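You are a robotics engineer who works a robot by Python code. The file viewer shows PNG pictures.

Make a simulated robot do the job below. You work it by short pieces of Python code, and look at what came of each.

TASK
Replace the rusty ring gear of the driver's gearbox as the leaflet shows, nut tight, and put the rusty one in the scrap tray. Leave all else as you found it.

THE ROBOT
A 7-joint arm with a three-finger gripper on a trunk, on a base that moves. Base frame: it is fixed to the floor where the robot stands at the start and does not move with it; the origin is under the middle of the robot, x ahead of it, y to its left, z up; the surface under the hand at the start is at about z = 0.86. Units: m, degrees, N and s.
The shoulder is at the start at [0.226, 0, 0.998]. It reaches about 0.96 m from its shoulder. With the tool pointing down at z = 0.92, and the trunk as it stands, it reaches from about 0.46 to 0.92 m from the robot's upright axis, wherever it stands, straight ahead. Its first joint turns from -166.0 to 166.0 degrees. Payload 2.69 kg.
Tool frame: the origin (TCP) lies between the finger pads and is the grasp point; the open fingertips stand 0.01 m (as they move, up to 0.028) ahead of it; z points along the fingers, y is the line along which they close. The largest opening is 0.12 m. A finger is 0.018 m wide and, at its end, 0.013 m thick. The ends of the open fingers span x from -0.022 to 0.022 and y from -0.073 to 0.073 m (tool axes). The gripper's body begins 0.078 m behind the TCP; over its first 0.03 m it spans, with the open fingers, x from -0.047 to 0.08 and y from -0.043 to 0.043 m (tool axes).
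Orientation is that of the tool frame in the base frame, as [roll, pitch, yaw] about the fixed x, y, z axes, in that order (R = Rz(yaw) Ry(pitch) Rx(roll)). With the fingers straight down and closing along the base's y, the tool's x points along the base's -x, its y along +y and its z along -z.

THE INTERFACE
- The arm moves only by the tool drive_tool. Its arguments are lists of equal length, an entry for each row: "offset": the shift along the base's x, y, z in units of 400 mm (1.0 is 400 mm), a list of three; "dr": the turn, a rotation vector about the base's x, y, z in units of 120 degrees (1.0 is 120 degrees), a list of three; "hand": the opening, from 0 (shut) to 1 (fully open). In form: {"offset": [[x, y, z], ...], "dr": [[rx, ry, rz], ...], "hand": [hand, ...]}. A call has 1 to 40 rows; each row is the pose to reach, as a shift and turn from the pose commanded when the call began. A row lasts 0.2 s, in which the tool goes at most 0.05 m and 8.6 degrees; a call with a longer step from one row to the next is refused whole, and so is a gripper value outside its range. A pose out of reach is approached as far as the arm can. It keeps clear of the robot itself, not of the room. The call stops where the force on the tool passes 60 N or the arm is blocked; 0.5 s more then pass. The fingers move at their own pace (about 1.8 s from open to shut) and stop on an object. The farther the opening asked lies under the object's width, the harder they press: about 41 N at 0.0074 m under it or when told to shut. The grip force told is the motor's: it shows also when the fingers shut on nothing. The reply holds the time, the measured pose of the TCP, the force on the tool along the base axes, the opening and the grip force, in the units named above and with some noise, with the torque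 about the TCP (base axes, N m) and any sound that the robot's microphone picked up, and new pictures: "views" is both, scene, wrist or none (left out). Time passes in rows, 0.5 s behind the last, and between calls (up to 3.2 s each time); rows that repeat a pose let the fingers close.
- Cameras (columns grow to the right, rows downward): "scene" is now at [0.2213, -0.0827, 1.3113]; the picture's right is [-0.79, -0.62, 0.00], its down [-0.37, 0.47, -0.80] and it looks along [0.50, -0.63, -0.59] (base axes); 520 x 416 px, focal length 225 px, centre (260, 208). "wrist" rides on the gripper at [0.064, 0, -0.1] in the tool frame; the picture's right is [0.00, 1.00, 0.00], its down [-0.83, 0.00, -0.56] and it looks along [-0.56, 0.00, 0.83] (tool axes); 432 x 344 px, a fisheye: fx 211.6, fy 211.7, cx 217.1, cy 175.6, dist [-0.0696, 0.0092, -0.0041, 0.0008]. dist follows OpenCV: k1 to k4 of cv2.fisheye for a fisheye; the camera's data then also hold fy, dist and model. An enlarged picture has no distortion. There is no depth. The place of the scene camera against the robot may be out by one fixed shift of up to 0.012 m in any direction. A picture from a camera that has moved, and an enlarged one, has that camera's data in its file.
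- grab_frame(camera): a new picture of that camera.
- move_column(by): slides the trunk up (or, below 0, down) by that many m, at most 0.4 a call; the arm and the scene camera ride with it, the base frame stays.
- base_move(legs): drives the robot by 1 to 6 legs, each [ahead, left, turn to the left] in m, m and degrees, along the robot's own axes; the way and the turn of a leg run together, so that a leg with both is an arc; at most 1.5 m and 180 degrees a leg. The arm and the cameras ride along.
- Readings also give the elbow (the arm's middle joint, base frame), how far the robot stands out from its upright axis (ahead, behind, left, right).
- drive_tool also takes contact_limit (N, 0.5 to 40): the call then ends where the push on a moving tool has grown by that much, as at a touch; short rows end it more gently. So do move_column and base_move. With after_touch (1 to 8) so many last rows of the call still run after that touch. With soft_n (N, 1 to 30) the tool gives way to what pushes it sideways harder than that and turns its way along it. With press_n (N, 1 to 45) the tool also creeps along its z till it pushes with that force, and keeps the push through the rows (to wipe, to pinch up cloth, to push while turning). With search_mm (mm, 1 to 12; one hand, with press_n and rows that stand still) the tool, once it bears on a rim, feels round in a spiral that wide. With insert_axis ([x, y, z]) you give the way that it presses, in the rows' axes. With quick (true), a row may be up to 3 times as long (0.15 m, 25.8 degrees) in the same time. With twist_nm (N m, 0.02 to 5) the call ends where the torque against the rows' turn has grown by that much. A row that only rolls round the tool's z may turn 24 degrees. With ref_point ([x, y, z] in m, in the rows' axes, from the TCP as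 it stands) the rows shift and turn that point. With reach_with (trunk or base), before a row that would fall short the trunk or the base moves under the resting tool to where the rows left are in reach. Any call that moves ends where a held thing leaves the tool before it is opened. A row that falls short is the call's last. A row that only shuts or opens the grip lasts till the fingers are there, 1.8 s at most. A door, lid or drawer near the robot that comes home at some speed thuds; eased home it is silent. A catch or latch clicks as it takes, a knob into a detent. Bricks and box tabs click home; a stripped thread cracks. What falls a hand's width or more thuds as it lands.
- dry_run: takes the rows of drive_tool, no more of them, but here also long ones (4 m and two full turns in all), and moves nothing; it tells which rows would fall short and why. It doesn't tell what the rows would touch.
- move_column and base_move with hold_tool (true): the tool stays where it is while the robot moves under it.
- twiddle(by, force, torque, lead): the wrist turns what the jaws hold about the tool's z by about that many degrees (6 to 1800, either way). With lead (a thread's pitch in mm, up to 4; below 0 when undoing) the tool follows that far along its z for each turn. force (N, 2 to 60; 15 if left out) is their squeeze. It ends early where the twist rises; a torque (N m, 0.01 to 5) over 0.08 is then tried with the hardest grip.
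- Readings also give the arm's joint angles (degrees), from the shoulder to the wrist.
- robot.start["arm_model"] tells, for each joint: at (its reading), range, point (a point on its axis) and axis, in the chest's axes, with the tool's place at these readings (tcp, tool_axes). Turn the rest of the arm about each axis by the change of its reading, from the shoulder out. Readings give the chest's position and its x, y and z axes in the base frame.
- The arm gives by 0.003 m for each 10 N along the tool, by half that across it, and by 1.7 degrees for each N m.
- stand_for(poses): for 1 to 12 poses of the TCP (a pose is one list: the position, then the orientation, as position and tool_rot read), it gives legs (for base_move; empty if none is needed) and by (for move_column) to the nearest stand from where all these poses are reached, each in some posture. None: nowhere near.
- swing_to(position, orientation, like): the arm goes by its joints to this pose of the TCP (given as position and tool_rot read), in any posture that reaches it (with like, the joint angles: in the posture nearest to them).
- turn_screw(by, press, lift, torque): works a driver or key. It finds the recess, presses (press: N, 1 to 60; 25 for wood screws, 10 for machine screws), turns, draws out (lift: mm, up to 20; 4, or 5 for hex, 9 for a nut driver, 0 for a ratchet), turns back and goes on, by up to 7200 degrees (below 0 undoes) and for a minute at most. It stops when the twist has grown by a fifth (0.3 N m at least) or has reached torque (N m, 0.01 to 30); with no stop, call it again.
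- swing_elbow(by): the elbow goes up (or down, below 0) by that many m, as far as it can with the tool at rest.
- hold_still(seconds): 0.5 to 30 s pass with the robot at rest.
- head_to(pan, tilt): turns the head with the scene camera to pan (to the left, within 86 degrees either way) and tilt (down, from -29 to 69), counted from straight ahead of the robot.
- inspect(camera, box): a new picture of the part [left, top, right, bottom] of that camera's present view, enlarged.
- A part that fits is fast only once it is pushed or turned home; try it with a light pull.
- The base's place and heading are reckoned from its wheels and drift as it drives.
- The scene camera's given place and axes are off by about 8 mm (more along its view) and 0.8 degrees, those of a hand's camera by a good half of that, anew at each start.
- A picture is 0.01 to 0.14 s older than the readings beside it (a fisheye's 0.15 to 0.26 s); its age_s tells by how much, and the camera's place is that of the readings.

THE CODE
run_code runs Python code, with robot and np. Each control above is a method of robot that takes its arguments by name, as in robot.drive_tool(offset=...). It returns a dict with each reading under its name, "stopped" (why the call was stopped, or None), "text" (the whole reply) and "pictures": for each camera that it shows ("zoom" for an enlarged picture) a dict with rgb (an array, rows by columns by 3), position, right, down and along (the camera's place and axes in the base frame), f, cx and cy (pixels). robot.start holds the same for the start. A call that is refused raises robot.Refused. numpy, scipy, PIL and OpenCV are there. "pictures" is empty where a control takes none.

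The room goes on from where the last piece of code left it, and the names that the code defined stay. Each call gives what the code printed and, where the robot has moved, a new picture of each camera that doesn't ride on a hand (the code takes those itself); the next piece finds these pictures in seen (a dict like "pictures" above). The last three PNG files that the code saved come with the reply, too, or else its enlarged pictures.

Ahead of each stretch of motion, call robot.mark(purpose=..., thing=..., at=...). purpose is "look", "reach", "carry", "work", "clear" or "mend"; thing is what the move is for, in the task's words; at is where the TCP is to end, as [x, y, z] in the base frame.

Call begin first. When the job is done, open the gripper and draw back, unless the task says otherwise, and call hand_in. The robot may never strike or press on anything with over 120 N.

Request:
begin()

```text
The code runs in /workdir/runs/start0.
clock: 0.0
position: [0.5463, -0.1757, 1.0805]
tool_rot: [-180.0, 0.0, 180.0]
ft_force: [0.0, 0.8, 0.1]
moment: [0.04, -0.03, 0.0]
width: 0.1199
finger_force: 0.1
joint angles: [-32.9, 113.6, 55.4, 107.3, 54.6, 112.1, 91.0]
elbow: [0.5124, 0.1526, 1.1605]
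trunk travel left (down, up): [-0.575, 0.038]
robot x, y, heading: [-0.0007, 0.0013, 0.0]
stands out: [0.606, 0.306, 0.306, 0.306]
chest position: [0.1247, 0.0004, 0.9979]
chest axes: [[1.0, 0.0, 0.0], [0.0, 1.0, 0.0], [0.0, 0.0, 1.0]]
head pan, tilt: [-51.7, 36.5]
at 0 s; pictures: scene
```

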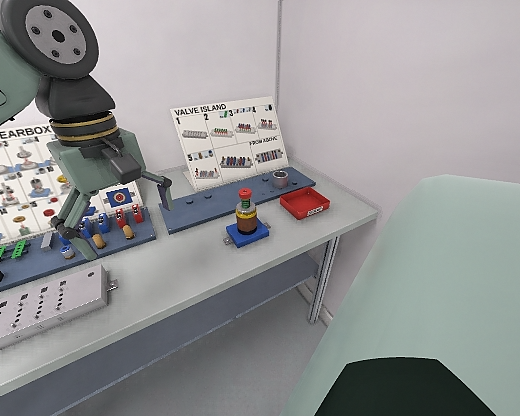

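```python
print(robot.start.keys())
print(robot.start['arm_model'])
from PIL import Image
def save(p,name,scale=1):
    im=Image.fromarray(np.asarray(p['rgb']).astype(np.uint8))
    if scale!=1: im=im.resize((int(im.width*scale),int(im.height*scale)),Image.LANCZOS)
    im.save(name)
r=robot.inspect(camera='scene',box=[200,160,340,272]); save(r['pictures']['zoom'],'a.png')
print({k:v for k,v in r['pictures']['zoom'].items() if k!='rgb'}, r['pictures']['zoom']['rgb'].shape)
r=robot.inspect(camera='scene',box=[0,110,170,270]); save(r['pictures']['zoom'],'b.png')
r=robot.grab_frame(camera='wrist'); save(r['pictures']['wrist'],'c.png',2)
print({k:v for k,v in r['pictures']['wrist'].items() if k!='rgb'})
```

```text
dict_keys(['stopped', 'text', 'clock', 'position', 'tool_rot', 'ft_force', 'moment', 'width', 'finger_force', 'joint angles', 'elbow', 'trunk travel left (down, up)', 'robot x, y, heading', 'stands out', 'chest position', 'chest axes', 'head pan, tilt', 'pictures', 'arm_model'])
{'at': [-32.89, 113.61, 55.45, 107.28, 54.57, 112.14, 91.05], 'range': [[-164.0, 164.0], [-66.0, 124.0], [-147.0, 147.0], [2.0, 147.0], [-164.0, 164.0], [-115.0, 115.0], [-172.0, 172.0]], 'point': [[0.1, 0.0, 0.1], [0.1, 0.0, 0.0], [0.1831, 0.0537, 0.0432], [0.386, 0.1504, 0.1625], [0.4165, 0.0519, 0.2249], [0.4206, -0.1747, 0.3173], [0.4206, -0.1748, 0.2473]], 'axis': [[0.0, 0.0, -1.0], [0.543, -0.8397, 0.0], [0.7694, 0.4976, 0.4005], [0.5849, -0.2972, -0.7547], [0.0164, -0.9259, 0.3773], [0.9998, 0.0177, -0.0001], [-0.0001, -0.0004, -1.0]], 'slides': [False, False, False, False, False, False, False], 'tcp': [0.4205, -0.1748, 0.0819], 'tool_axes': [[-1.0, 0.0006, 0.0001], [0.0006, 1.0, -0.0004], [-0.0001, -0.0004, -1.0]]}
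{'position': array([ 0.2213, -0.0827,  1.3113]), 'right': array([-0.7851, -0.6194,  0.    ]), 'down': array([-0.3681,  0.4665, -0.8043]), 'along': array([ 0.4982, -0.6314, -0.5942]), 'f': 836.4, 'cx': 222.9, 'cy': 178.3, 'age_s': 0.093} (416, 520, 3)
{'position': array([ 0.4811, -0.1749,  1.1799]), 'right': array([-0.005 ,  1.    , -0.0014]), 'down': array([0.8308, 0.0049, 0.5566]), 'along': array([ 0.5566,  0.0017, -0.8308]), 'f': 211.6, 'cx': 217.1, 'cy': 175.6, 'fy': 211.7, 'dist': array([-0.0696,  0.0092, -0.0041,  0.0008]), 'model': 'fisheye', 'age_s': 0.199}
at 0 s; pictures: a.png, b.png, c.png
```

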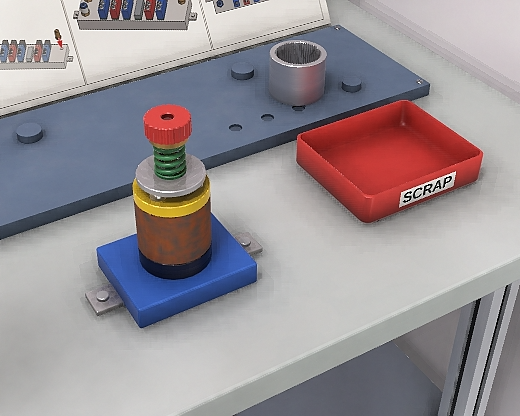

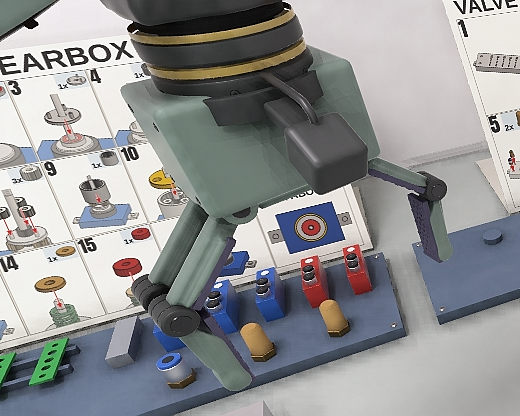

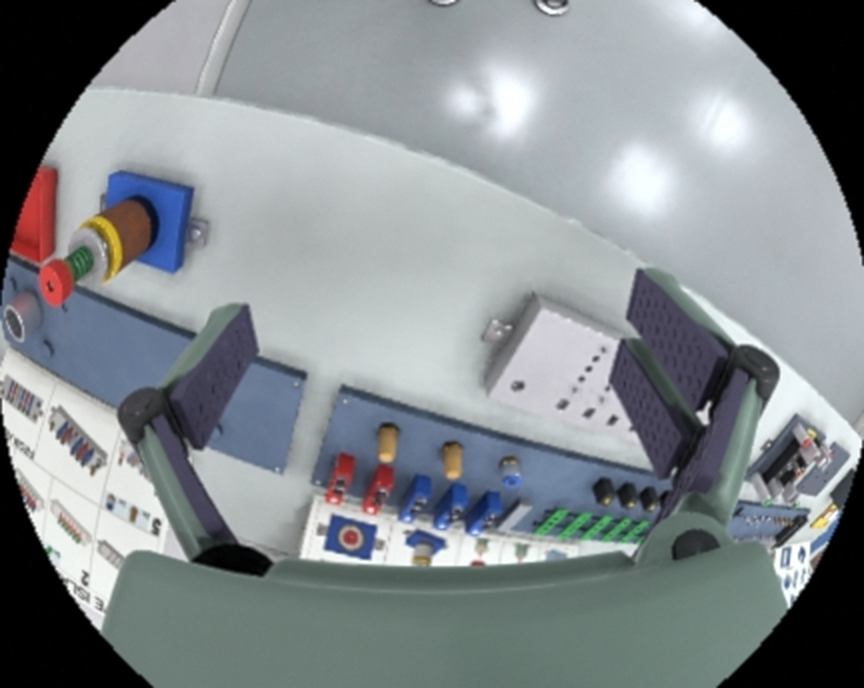

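```python
r=robot.inspect(camera='scene',box=[0,120,90,200]); save(r['pictures']['zoom'],'a.png',2)
r=robot.inspect(camera='scene',box=[0,170,90,250]); save(r['pictures']['zoom'],'b.png',2)
r=robot.inspect(camera='scene',box=[205,180,290,252]); save(r['pictures']['zoom'],'c.png',2)
```

```text
at 0 s; pictures: a.png, b.png, c.png
```

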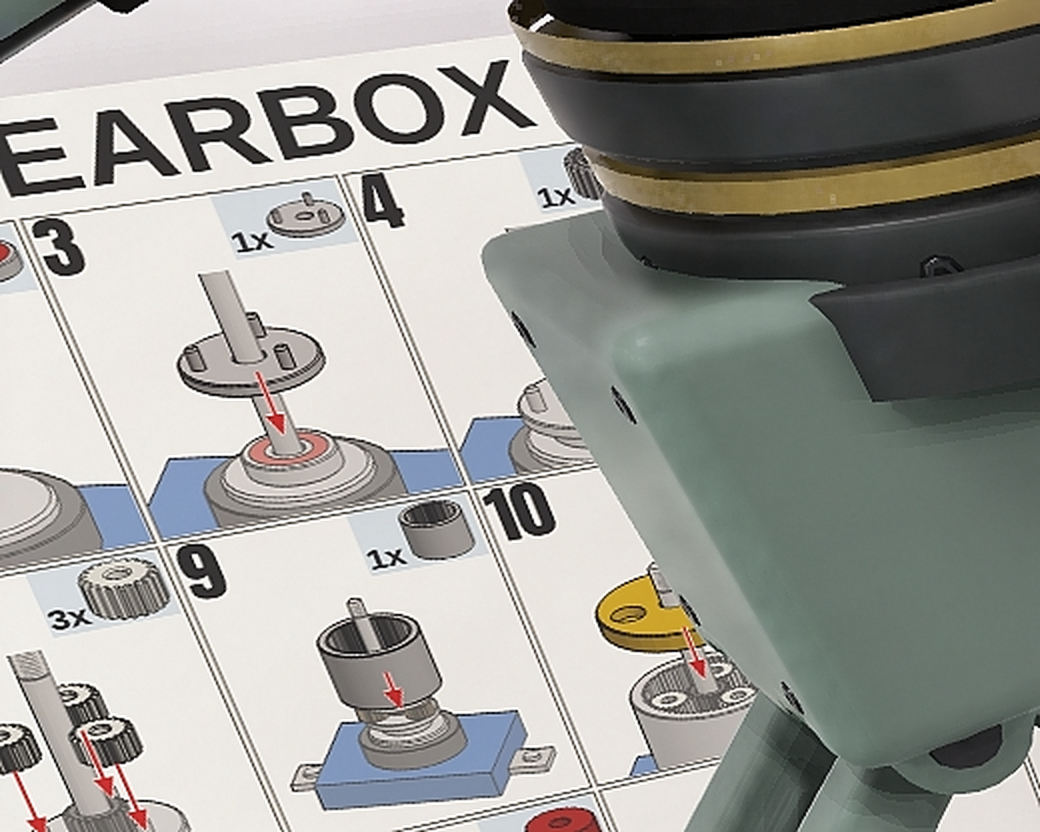

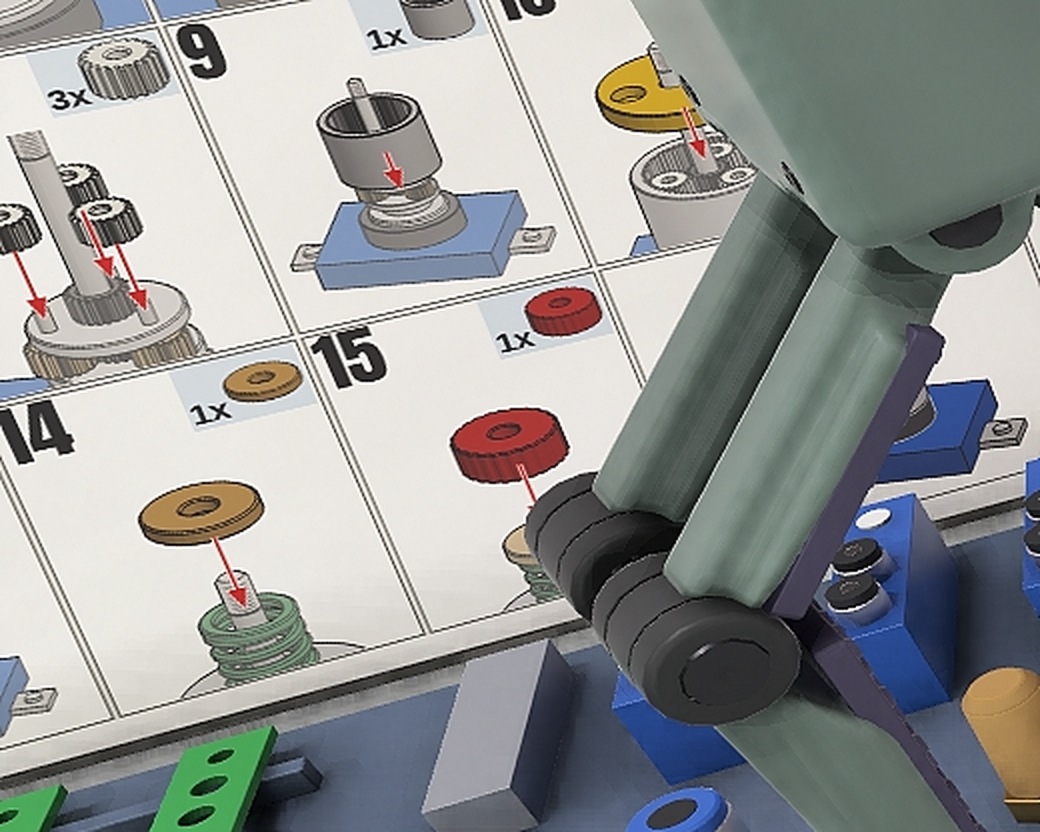

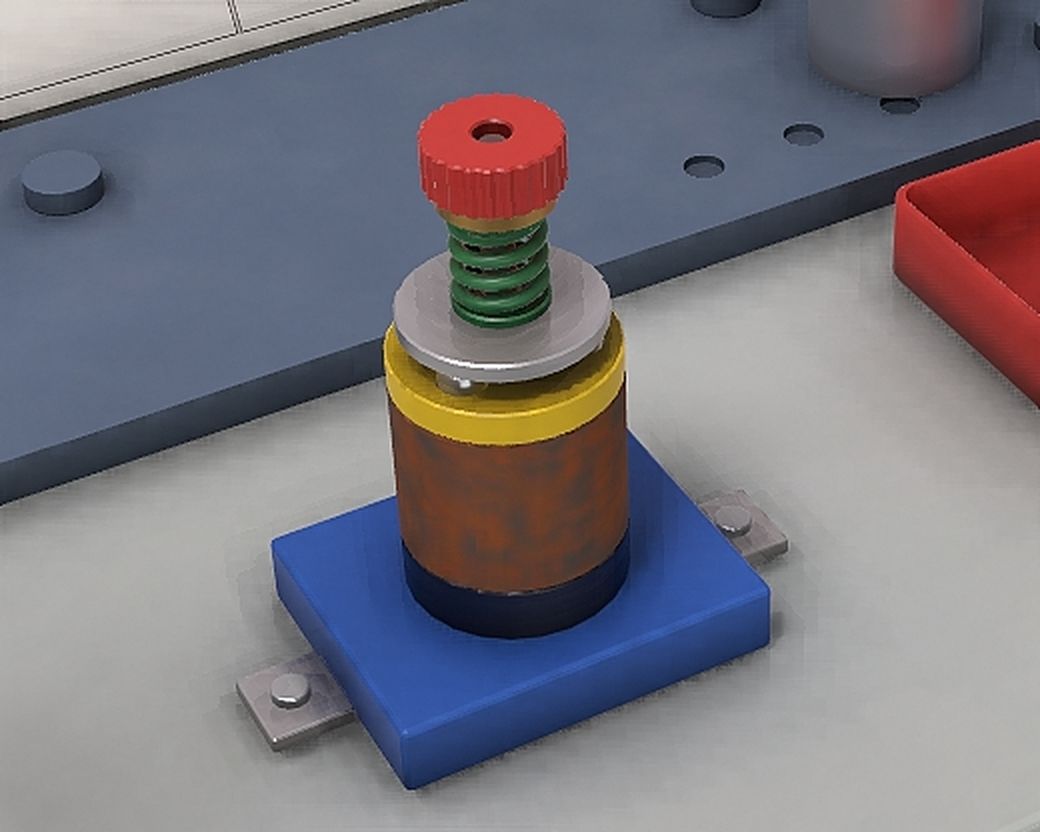

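```python
S0=robot.grab_frame(camera='scene')['pictures']['scene']
W0=robot.grab_frame(camera='wrist')['pictures']['wrist']
robot.mark(purpose='look',thing='gearbox leaflet',at=[0.5463,-0.1757,1.0805])
r=robot.head_to(pan=-12,tilt=30)
print(r['text'])
p=r['pictures']['scene']
print({k:v for k,v in p.items() if k!='rgb'})
save(p,'a.png',2)
```

```text
clock: 1.5
position: [0.5463, -0.1757, 1.0805]
tool_rot: [-180.0, 0.0, 180.0]
ft_force: [-0.4, 0.1, -0.2]
moment: [-0.02, -0.03, -0.02]
width: 0.1199
finger_force: 0.1
joint angles: [-32.9, 113.6, 55.4, 107.3, 54.6, 112.1, 91.0]
elbow: [0.5091, 0.1495, 1.1597]
trunk travel left (down, up): [-0.575, 0.038]
robot x, y, heading: [-0.0007, 0.0013, 0.0]
stands out: [0.606, 0.306, 0.306, 0.306]
chest position: [0.1247, 0.0004, 0.9979]
chest axes: [[1.0, 0.0, 0.0], [0.0, 1.0, 0.0], [0.0, 0.0, 1.0]]
head pan, tilt: [-12.0, 30.0]
{'position': array([ 0.2636, -0.0228,  1.3235]), 'right': array([-0.2075, -0.9782,  0.    ]), 'down': array([-0.4887,  0.1037, -0.8663]), 'along': array([ 0.8474, -0.1798, -0.4996]), 'f': 225.2, 'cx': 260.0, 'cy': 208.0, 'age_s': 0.091}
at 1 s; pictures: scene, a.png
```

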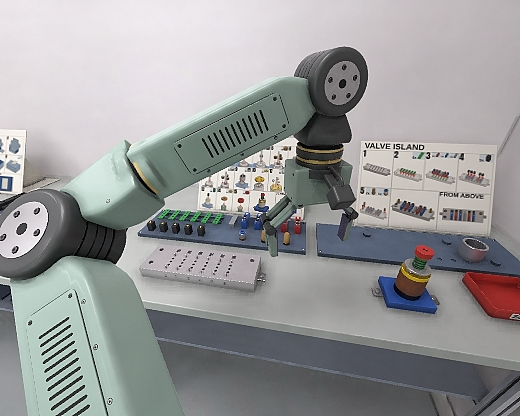

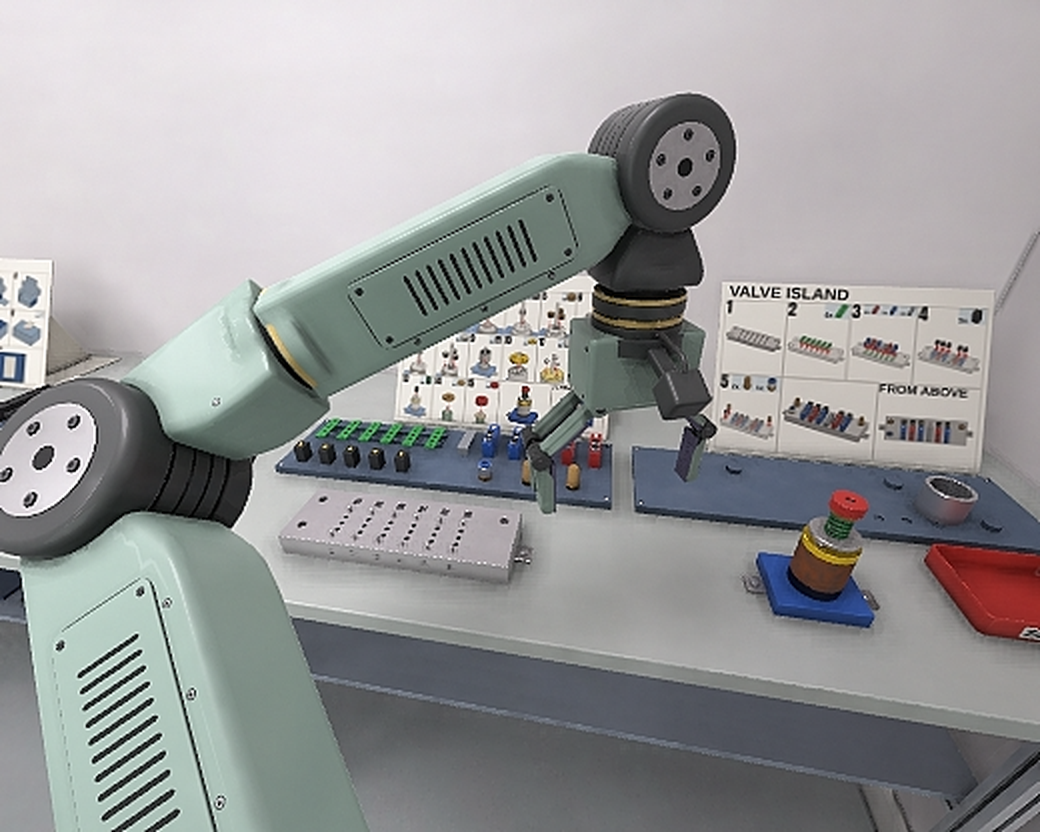

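```python
S1=robot.grab_frame(camera='scene')['pictures']['scene']
r=robot.inspect(camera='scene',box=[192,160,252,216]); save(r['pictures']['zoom'],'a.png',2)
r=robot.inspect(camera='scene',box=[240,160,300,216]); save(r['pictures']['zoom'],'b.png',2)
r=robot.inspect(camera='scene',box=[225,130,305,194]); save(r['pictures']['zoom'],'c.png',2)
```

```text
at 1 s; pictures: a.png, b.png, c.png
```

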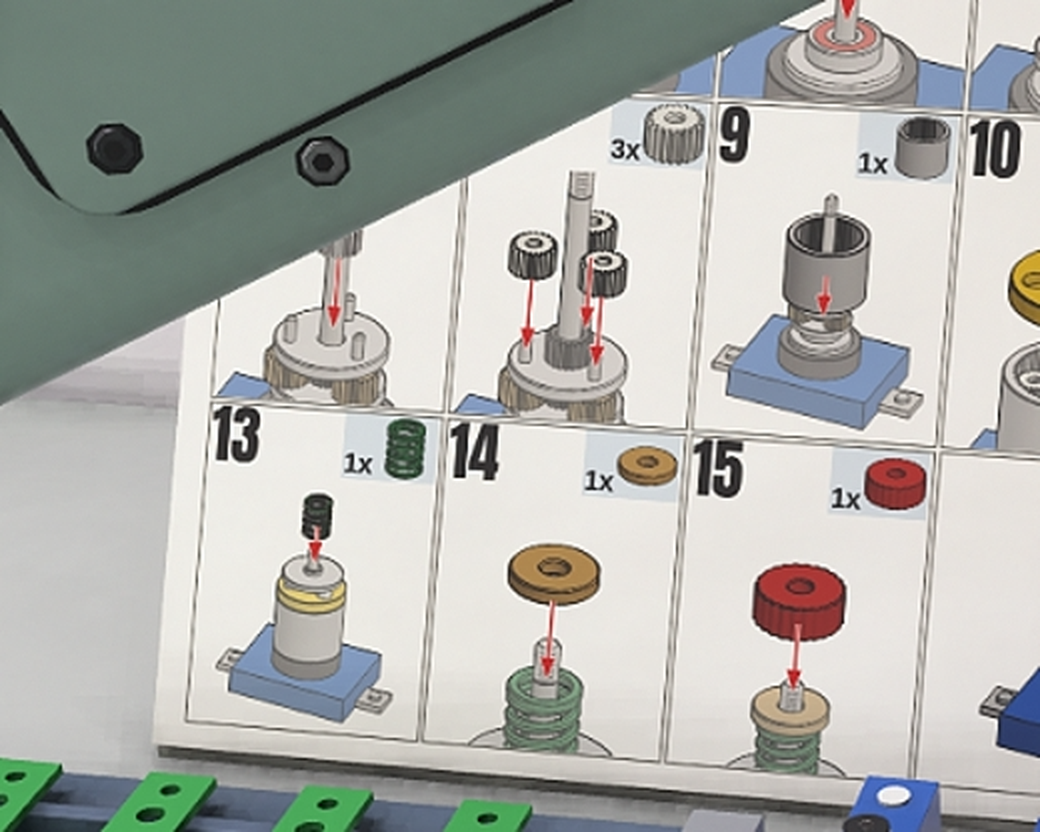

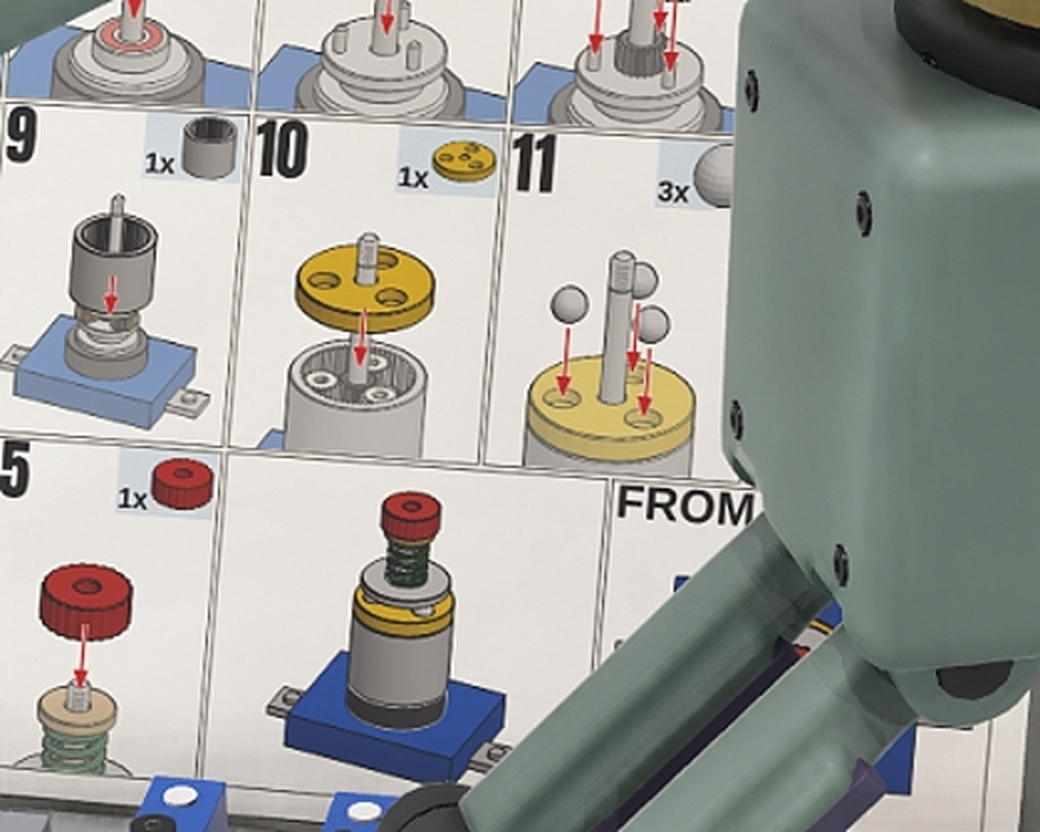

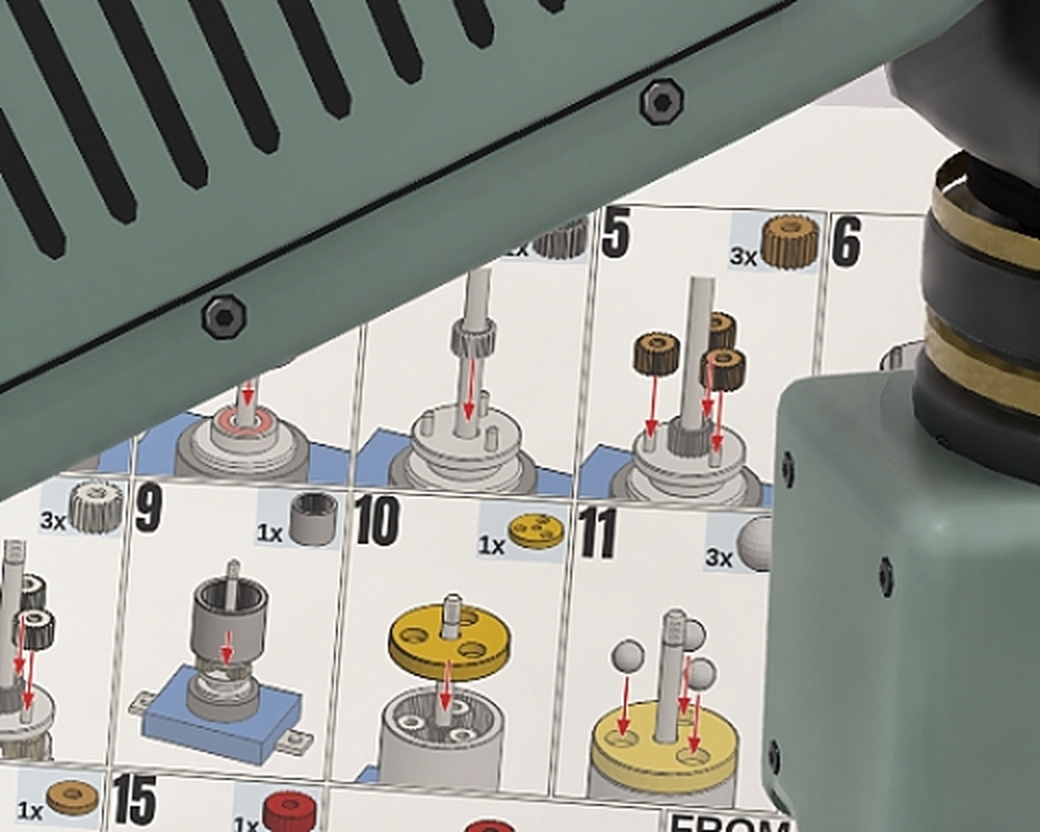

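```python
import cv2
from scipy.spatial.transform import Rotation as Rot
np.set_printoptions(precision=4,suppress=True)
def ray(p,u,v):
    if p.get('model')=='fisheye':
        K=np.array([[p['f'],0,p['cx']],[0,p['fy'],p['cy']],[0,0,1.]])
        x,y=cv2.fisheye.undistortPoints(np.array([[[u,v]]],float),K,np.array(p['dist'],float))[0,0]
    else:
        x=(u-p['cx'])/p['f']; y=(v-p['cy'])/p['f']
    d=x*np.array(p['right'])+y*np.array(p['down'])+np.array(p['along'])
    return np.array(p['position']),d/np.linalg.norm(d)
def atz(p,u,v,z):
    o,d=ray(p,u,v); return o+d*(z-o[2])/d[2]
def tri(obs):
    A=np.zeros((3,3));b=np.zeros(3);R=[]
    for p,u,v in obs:
        o,d=ray(p,u,v);M=np.eye(3)-np.outer(d,d);A+=M;b+=M@o;R.append((o,M))
    X=np.linalg.solve(A,b)
    return X,[float(np.linalg.norm(M@(X-o))) for o,M in R]
print('nut',tri([(S0,245.2,191.3),(S1,424.5,249),(W0,27,143)]))
print('ring',tri([(S0,280,173.5),(S1,475,244),(W0,7.5,161)]))
for n,(u,v) in dict(e1=(0,392),e2=(378,215),tray=(305,207),ring=(281,184),peg=(208,197),h1=(263.5,194.5),bl=(168,232),br=(315,183)).items():
    print(n,atz(S0,u,v,0.86))
r=robot.inspect(camera='scene',box=[310,205,420,293]); save(r['pictures']['zoom'],'a.png',2)
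r=robot.inspect(camera='scene',box=[410,210,520,298]); save(r['pictures']['zoom'],'b.png',2)
r=robot.inspect(camera='scene',box=[243,166,285,200]); save(r['pictures']['zoom'],'c.png',2)
```

```text
nut (array([ 0.5461, -0.4325,  1.0115]), [0.0014410833114010682, 0.004319794490271079, 0.004148215854288009])
ring (array([ 0.6136, -0.6959,  0.9284]), [0.0016345241521699798, 0.003348771288682714, 0.0049810859126630256])
e1 [0.6194 0.085  0.86  ]
e2 [ 0.2762 -0.7689  0.86  ]
tray [ 0.4834 -0.6613  0.86  ]
ring [ 0.6333 -0.7385  0.86  ]
peg [ 0.7885 -0.4984  0.86  ]
h1 [ 0.6413 -0.6357  0.86  ]
bl [ 0.7388 -0.3008  0.86  ]
br [ 0.5317 -0.8286  0.86  ]
at 1 s; pictures: a.png, b.png, c.png
```

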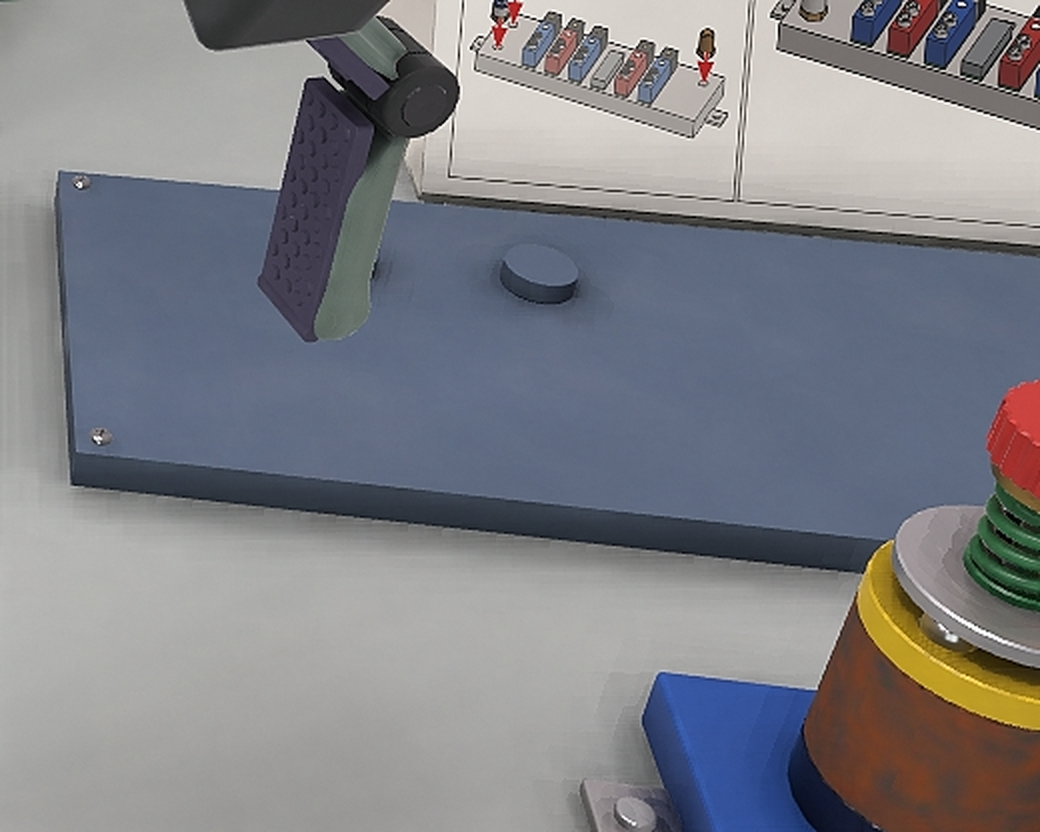

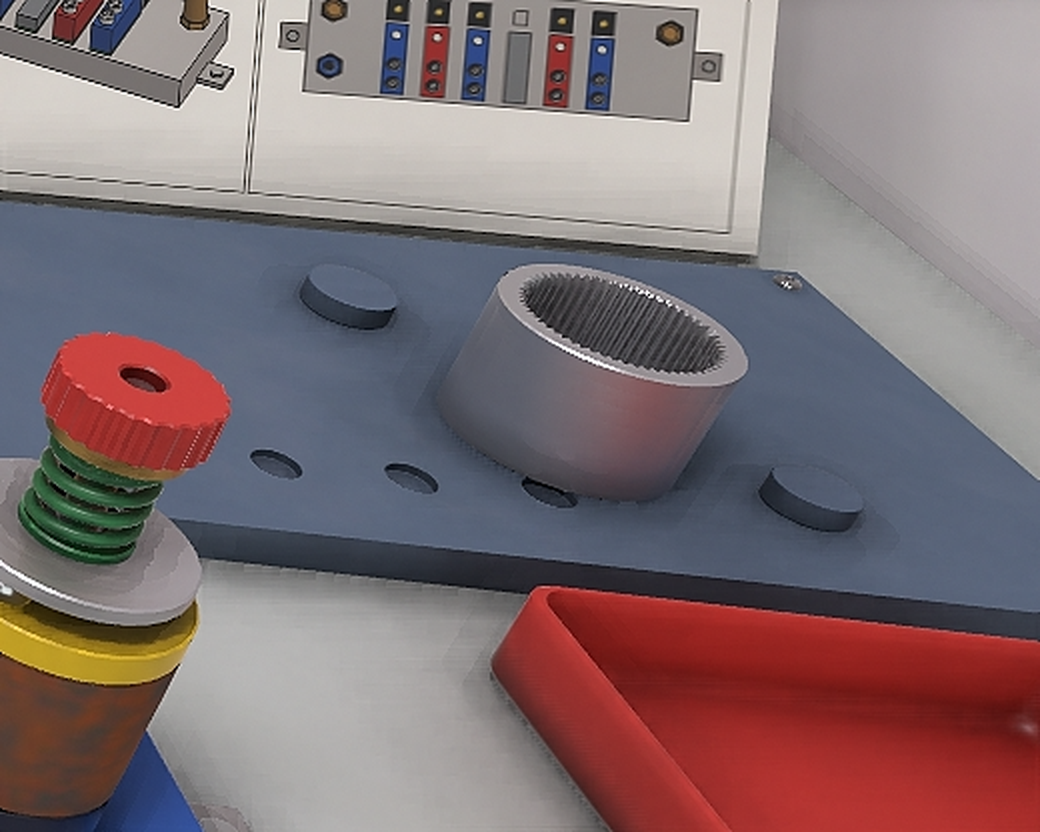

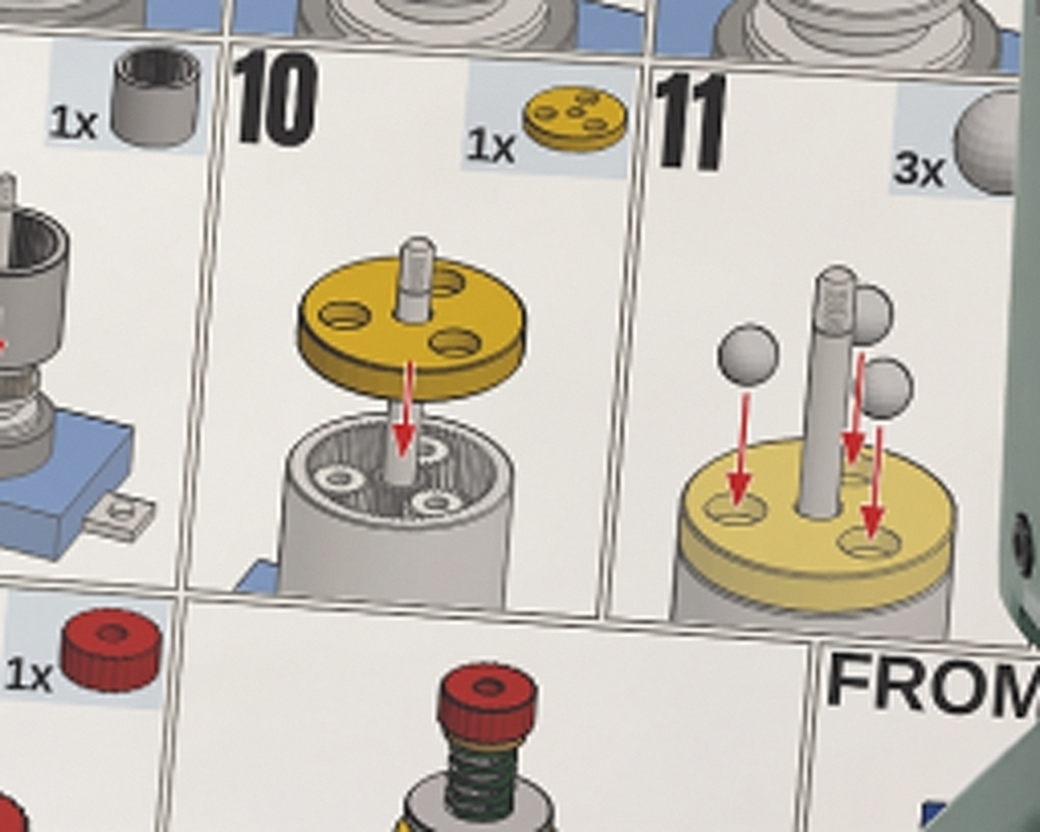

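```python
robot.mark(purpose='reach',thing='gearbox',at=[0.496,-0.498,1.08])
r=robot.base_move(legs=[[0.08,-0.118,-22]])
print(r['text'])
S2=r['pictures']['scene']
W2=robot.grab_frame(camera='wrist')['pictures']['wrist']
save(S2,'a.png',2); save(W2,'b.png',2)
```

```text
clock: 3.3
position: [0.4948, -0.495, 1.0802]
tool_rot: [-180.0, 0.1, 157.9]
ft_force: [-0.1, 0.0, -0.2]
moment: [-0.01, 0.0, -0.02]
width: 0.1199
finger_force: 0.1
joint angles: [-32.9, 113.6, 55.5, 107.3, 54.6, 112.1, 91.0]
elbow: [0.5882, -0.1809, 1.16]
trunk travel left (down, up): [-0.575, 0.038]
robot x, y, heading: [0.0562, -0.1248, -21.9]
stands out: [0.606, 0.306, 0.306, 0.306]
chest position: [0.1722, -0.1751, 0.9988]
chest axes: [[0.926, -0.3775, -0.0002], [0.3775, 0.926, 0.0003], [0.0001, -0.0003, 1.0]]
head pan, tilt: [-12.0, 30.0]
at 3 s; pictures: scene, a.png, b.png
```

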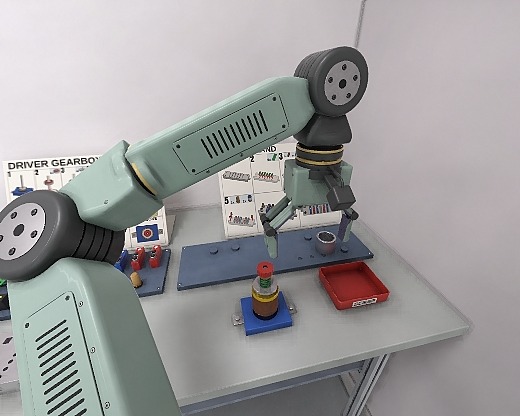

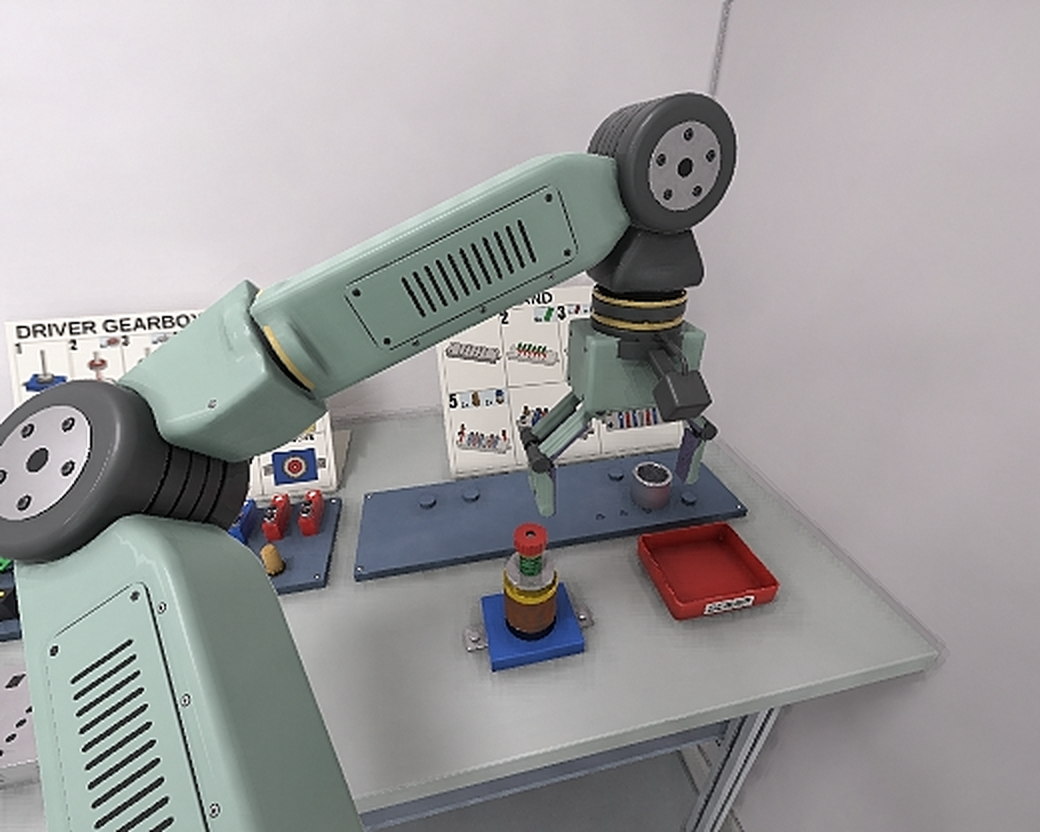

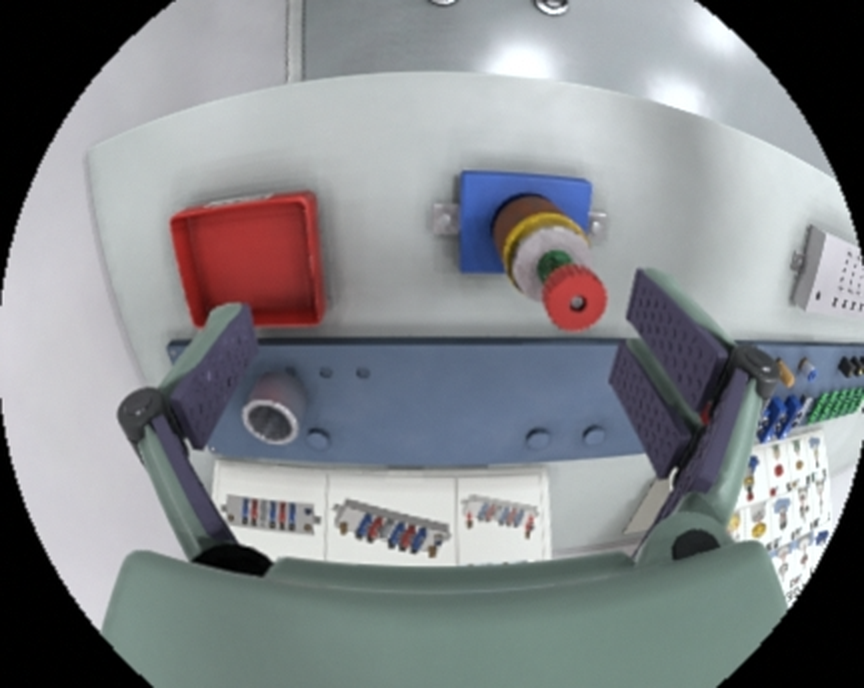

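```python
last=r
def poseof(r):
    return np.array(r['position'],float),Rot.from_euler('xyz',r['tool_rot'],degrees=True).as_matrix()
def proj(p,X):
    X=np.atleast_2d(X)-np.array(p['position'])
    c=np.c_[X@np.array(p['right']),X@np.array(p['down']),X@np.array(p['along'])]
    if p.get('model')=='fisheye':
        rr=np.hypot(c[:,0],c[:,1]);th=np.arctan2(rr,c[:,2]);k=p['dist']
        td=th*(1+k[0]*th**2+k[1]*th**4+k[2]*th**6+k[3]*th**8)
        return np.c_[p['f']*td*c[:,0]/rr+p['cx'],p['fy']*td*c[:,1]/rr+p['cy']]
    return np.c_[p['f']*c[:,0]/c[:,2]+p['cx'],p['f']*c[:,1]/c[:,2]+p['cy']]
PIC={}
def zoom(cam,box,name,fn=None,scale=2):
    rr=robot.inspect(camera=cam,box=[int(round(b)) for b in box]); p=dict(rr['pictures']['zoom']); p['cam']=cam
    p['tp'],p['tR']=poseof(last); PIC[name]=p
    if fn: save(p,fn,scale)
    return p
z=zoom('wrist',[225,85,315,170],'w2g','a.png'); print({k:v for k,v in z.items() if k!='rgb'},z['rgb'].shape)
z=zoom('scene',[215,256,315,338],'s2g','b.png'); print({k:v for k,v in z.items() if k!='rgb'})
z=zoom('scene',[120,205,175,252],'lf','c.png')
print(robot.inspect(camera='scene',box=[0,0,100,100]).keys())
```

```text
{'position': array([ 0.4339, -0.4697,  1.1803]), 'right': array([0.3737, 0.9276, 0.0001]), 'down': array([ 0.7711, -0.3106,  0.5559]), 'along': array([ 0.5156, -0.2077, -0.8312]), 'f': 832.5, 'cx': -31.0, 'cy': 440.9, 'age_s': 0.184, 'cam': 'wrist', 'tp': array([ 0.4948, -0.495 ,  1.0802]), 'tR': array([[-0.9265,  0.3762,  0.0016],
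       [ 0.3762,  0.9265, -0.0007],
       [-0.0017, -0.    , -1.    ]])} (432, 432, 3)
{'position': array([ 0.2902, -0.2475,  1.3234]), 'right': array([-0.5613, -0.8276, -0.0002]), 'down': array([-0.4136,  0.2807, -0.8661]), 'along': array([ 0.7169, -0.4861, -0.4998]), 'f': 1142.4, 'cx': 234.6, 'cy': -243.5, 'age_s': 0.112, 'cam': 'scene', 'tp': array([ 0.4948, -0.495 ,  1.0802]), 'tR': array([[-0.9265,  0.3762,  0.0016],
       [ 0.3762,  0.9265, -0.0007],
       [-0.0017, -0.    , -1.    ]])}
dict_keys(['stopped', 'text', '4.16 times; it has an f, cx and cy of its own', 'pictures'])
at 3 s; pictures: a.png, b.png, c.png
```

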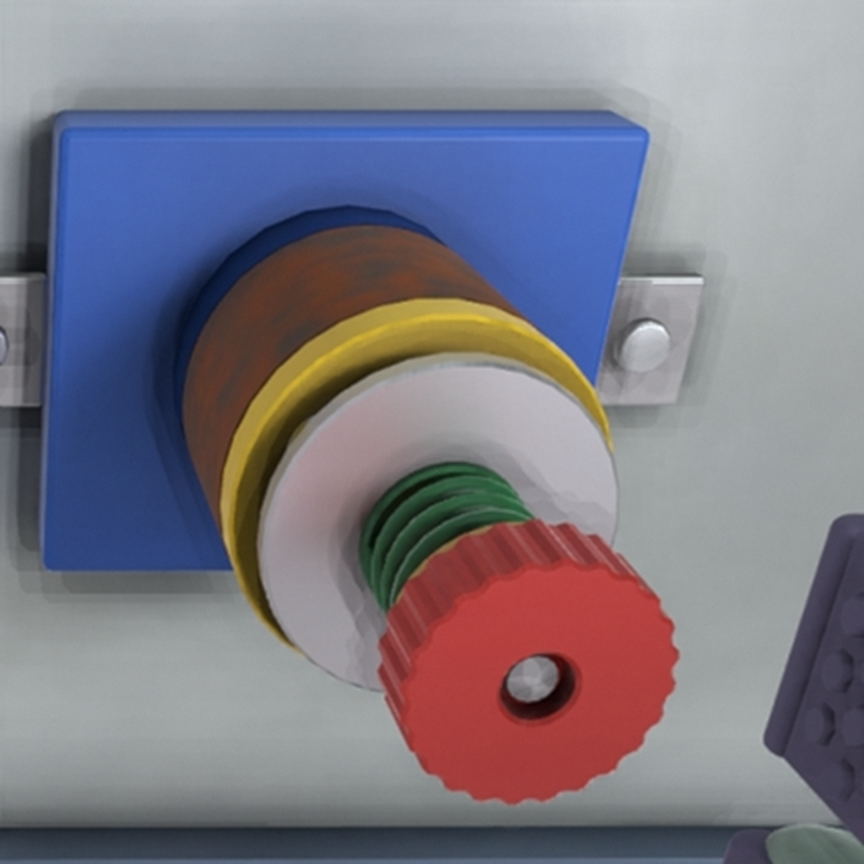

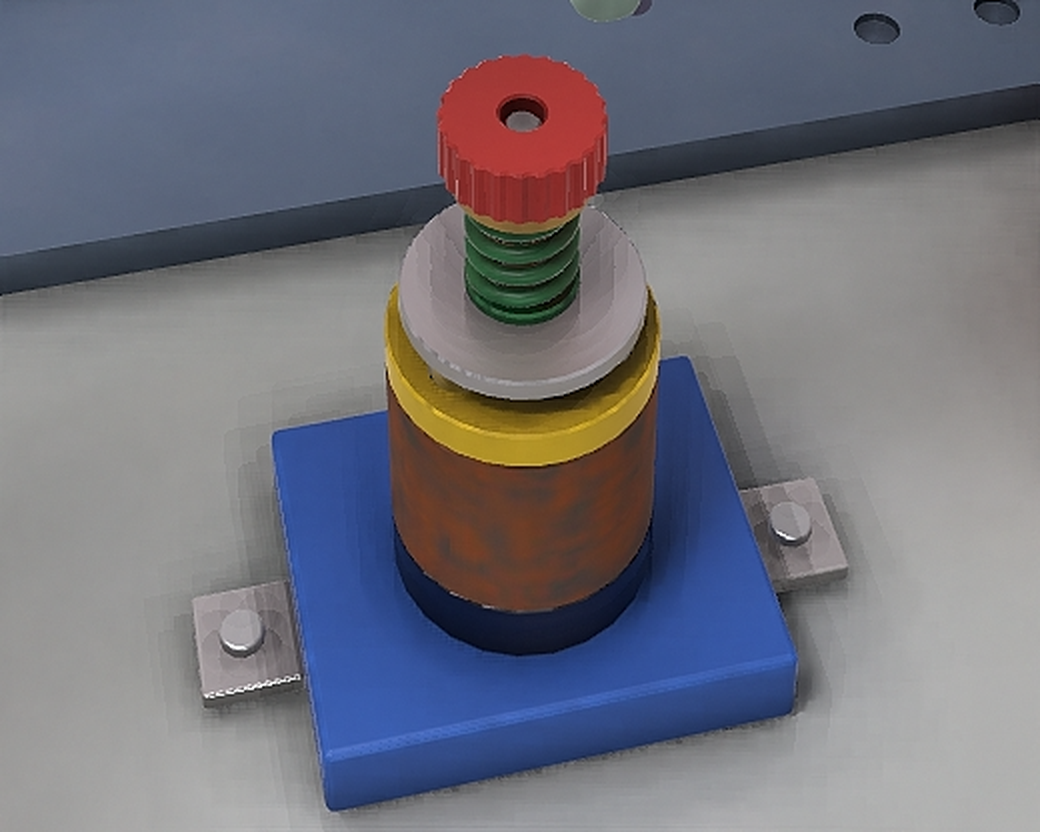

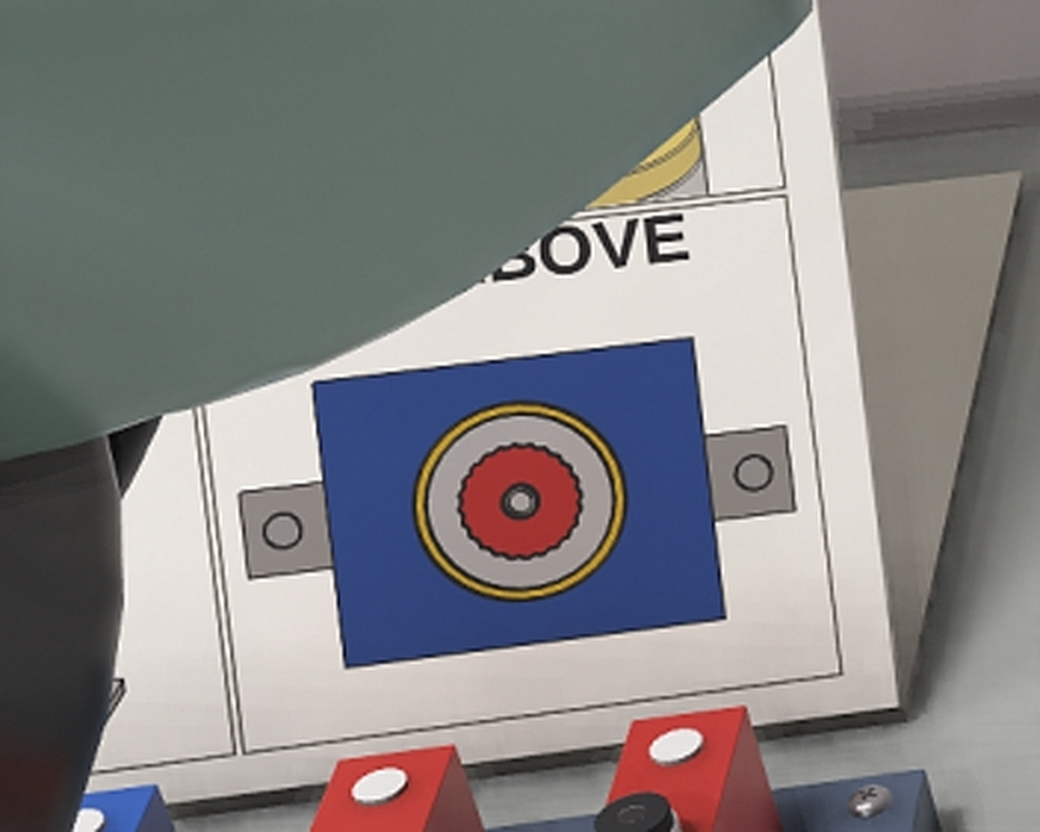

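```python
z=zoom('wrist',[115,160,195,240],'w2r','a.png')
z=zoom('wrist',[245,170,325,250],'w2p','b.png')
z=zoom('scene',[290,222,376,291],'s2r','c.png')
```

```text
at 3 s; pictures: a.png, b.png, c.png
```

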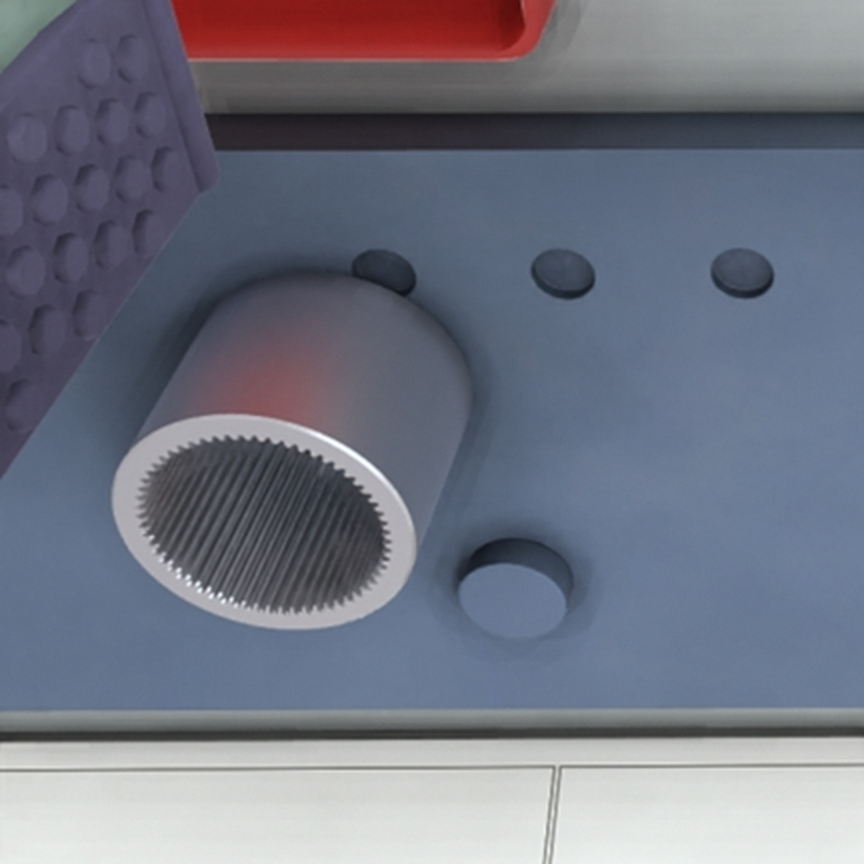

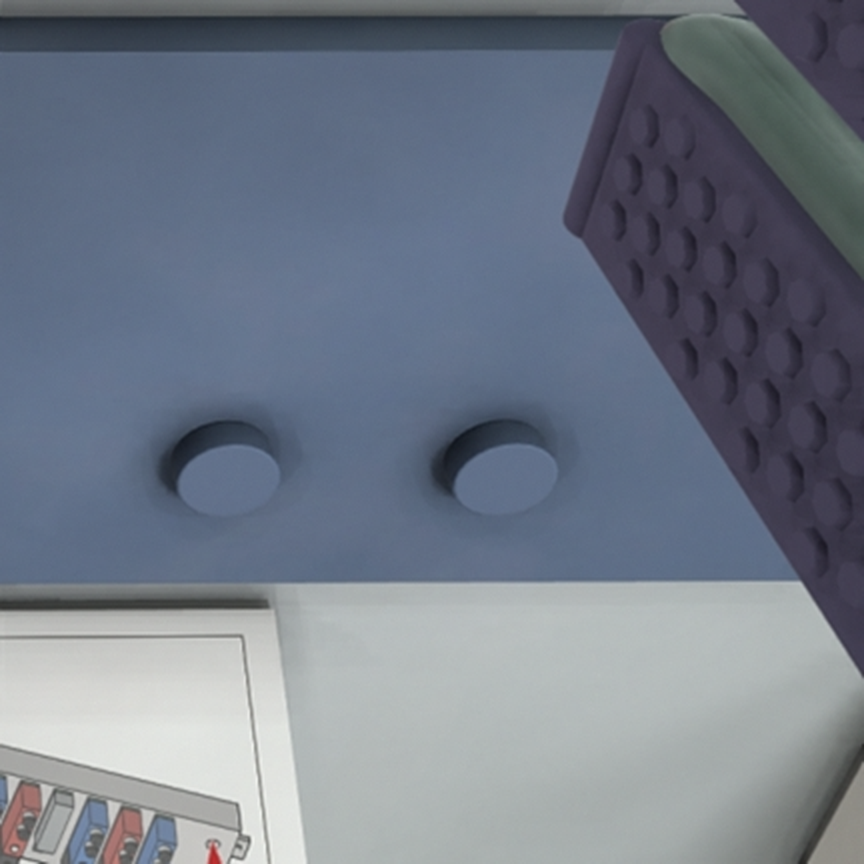

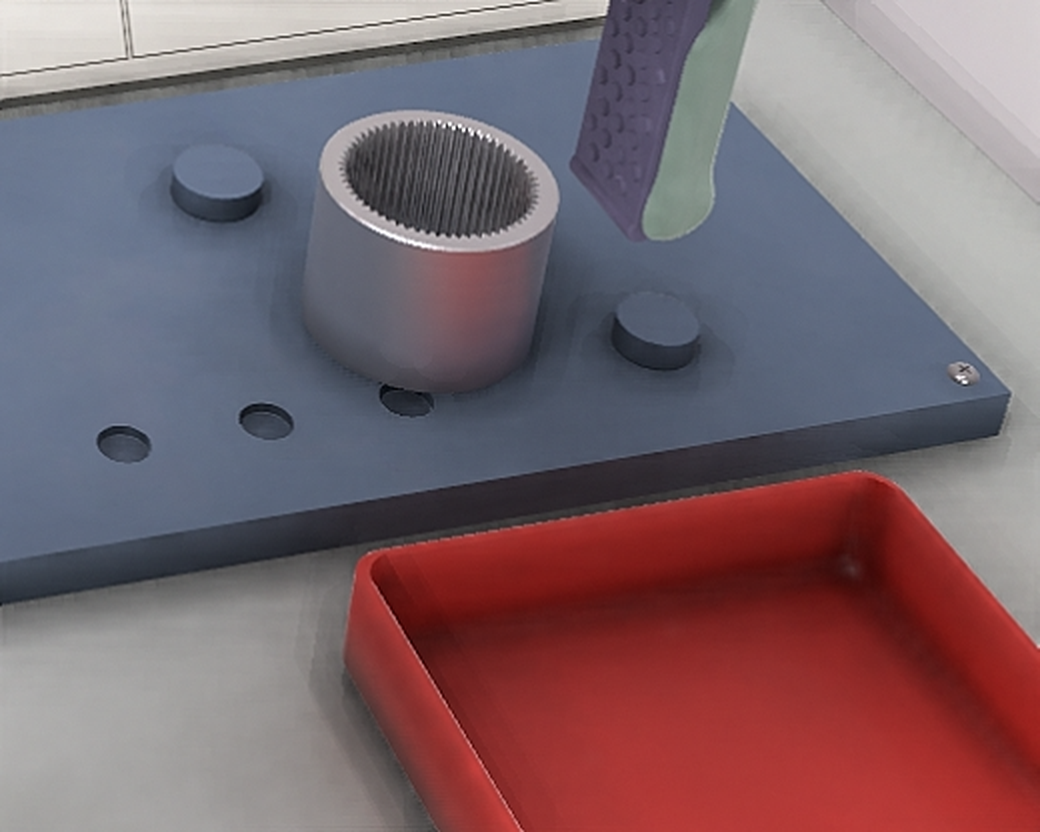

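```python
z=zoom('scene',[172,230,258,299],'s2p','a.png')
z=zoom('scene',[310,250,396,319],'s2t','b.png')
z=zoom('wrist',[205,70,315,170],'w2g2','c.png')
```

```text
at 3 s; pictures: a.png, b.png, c.png
```

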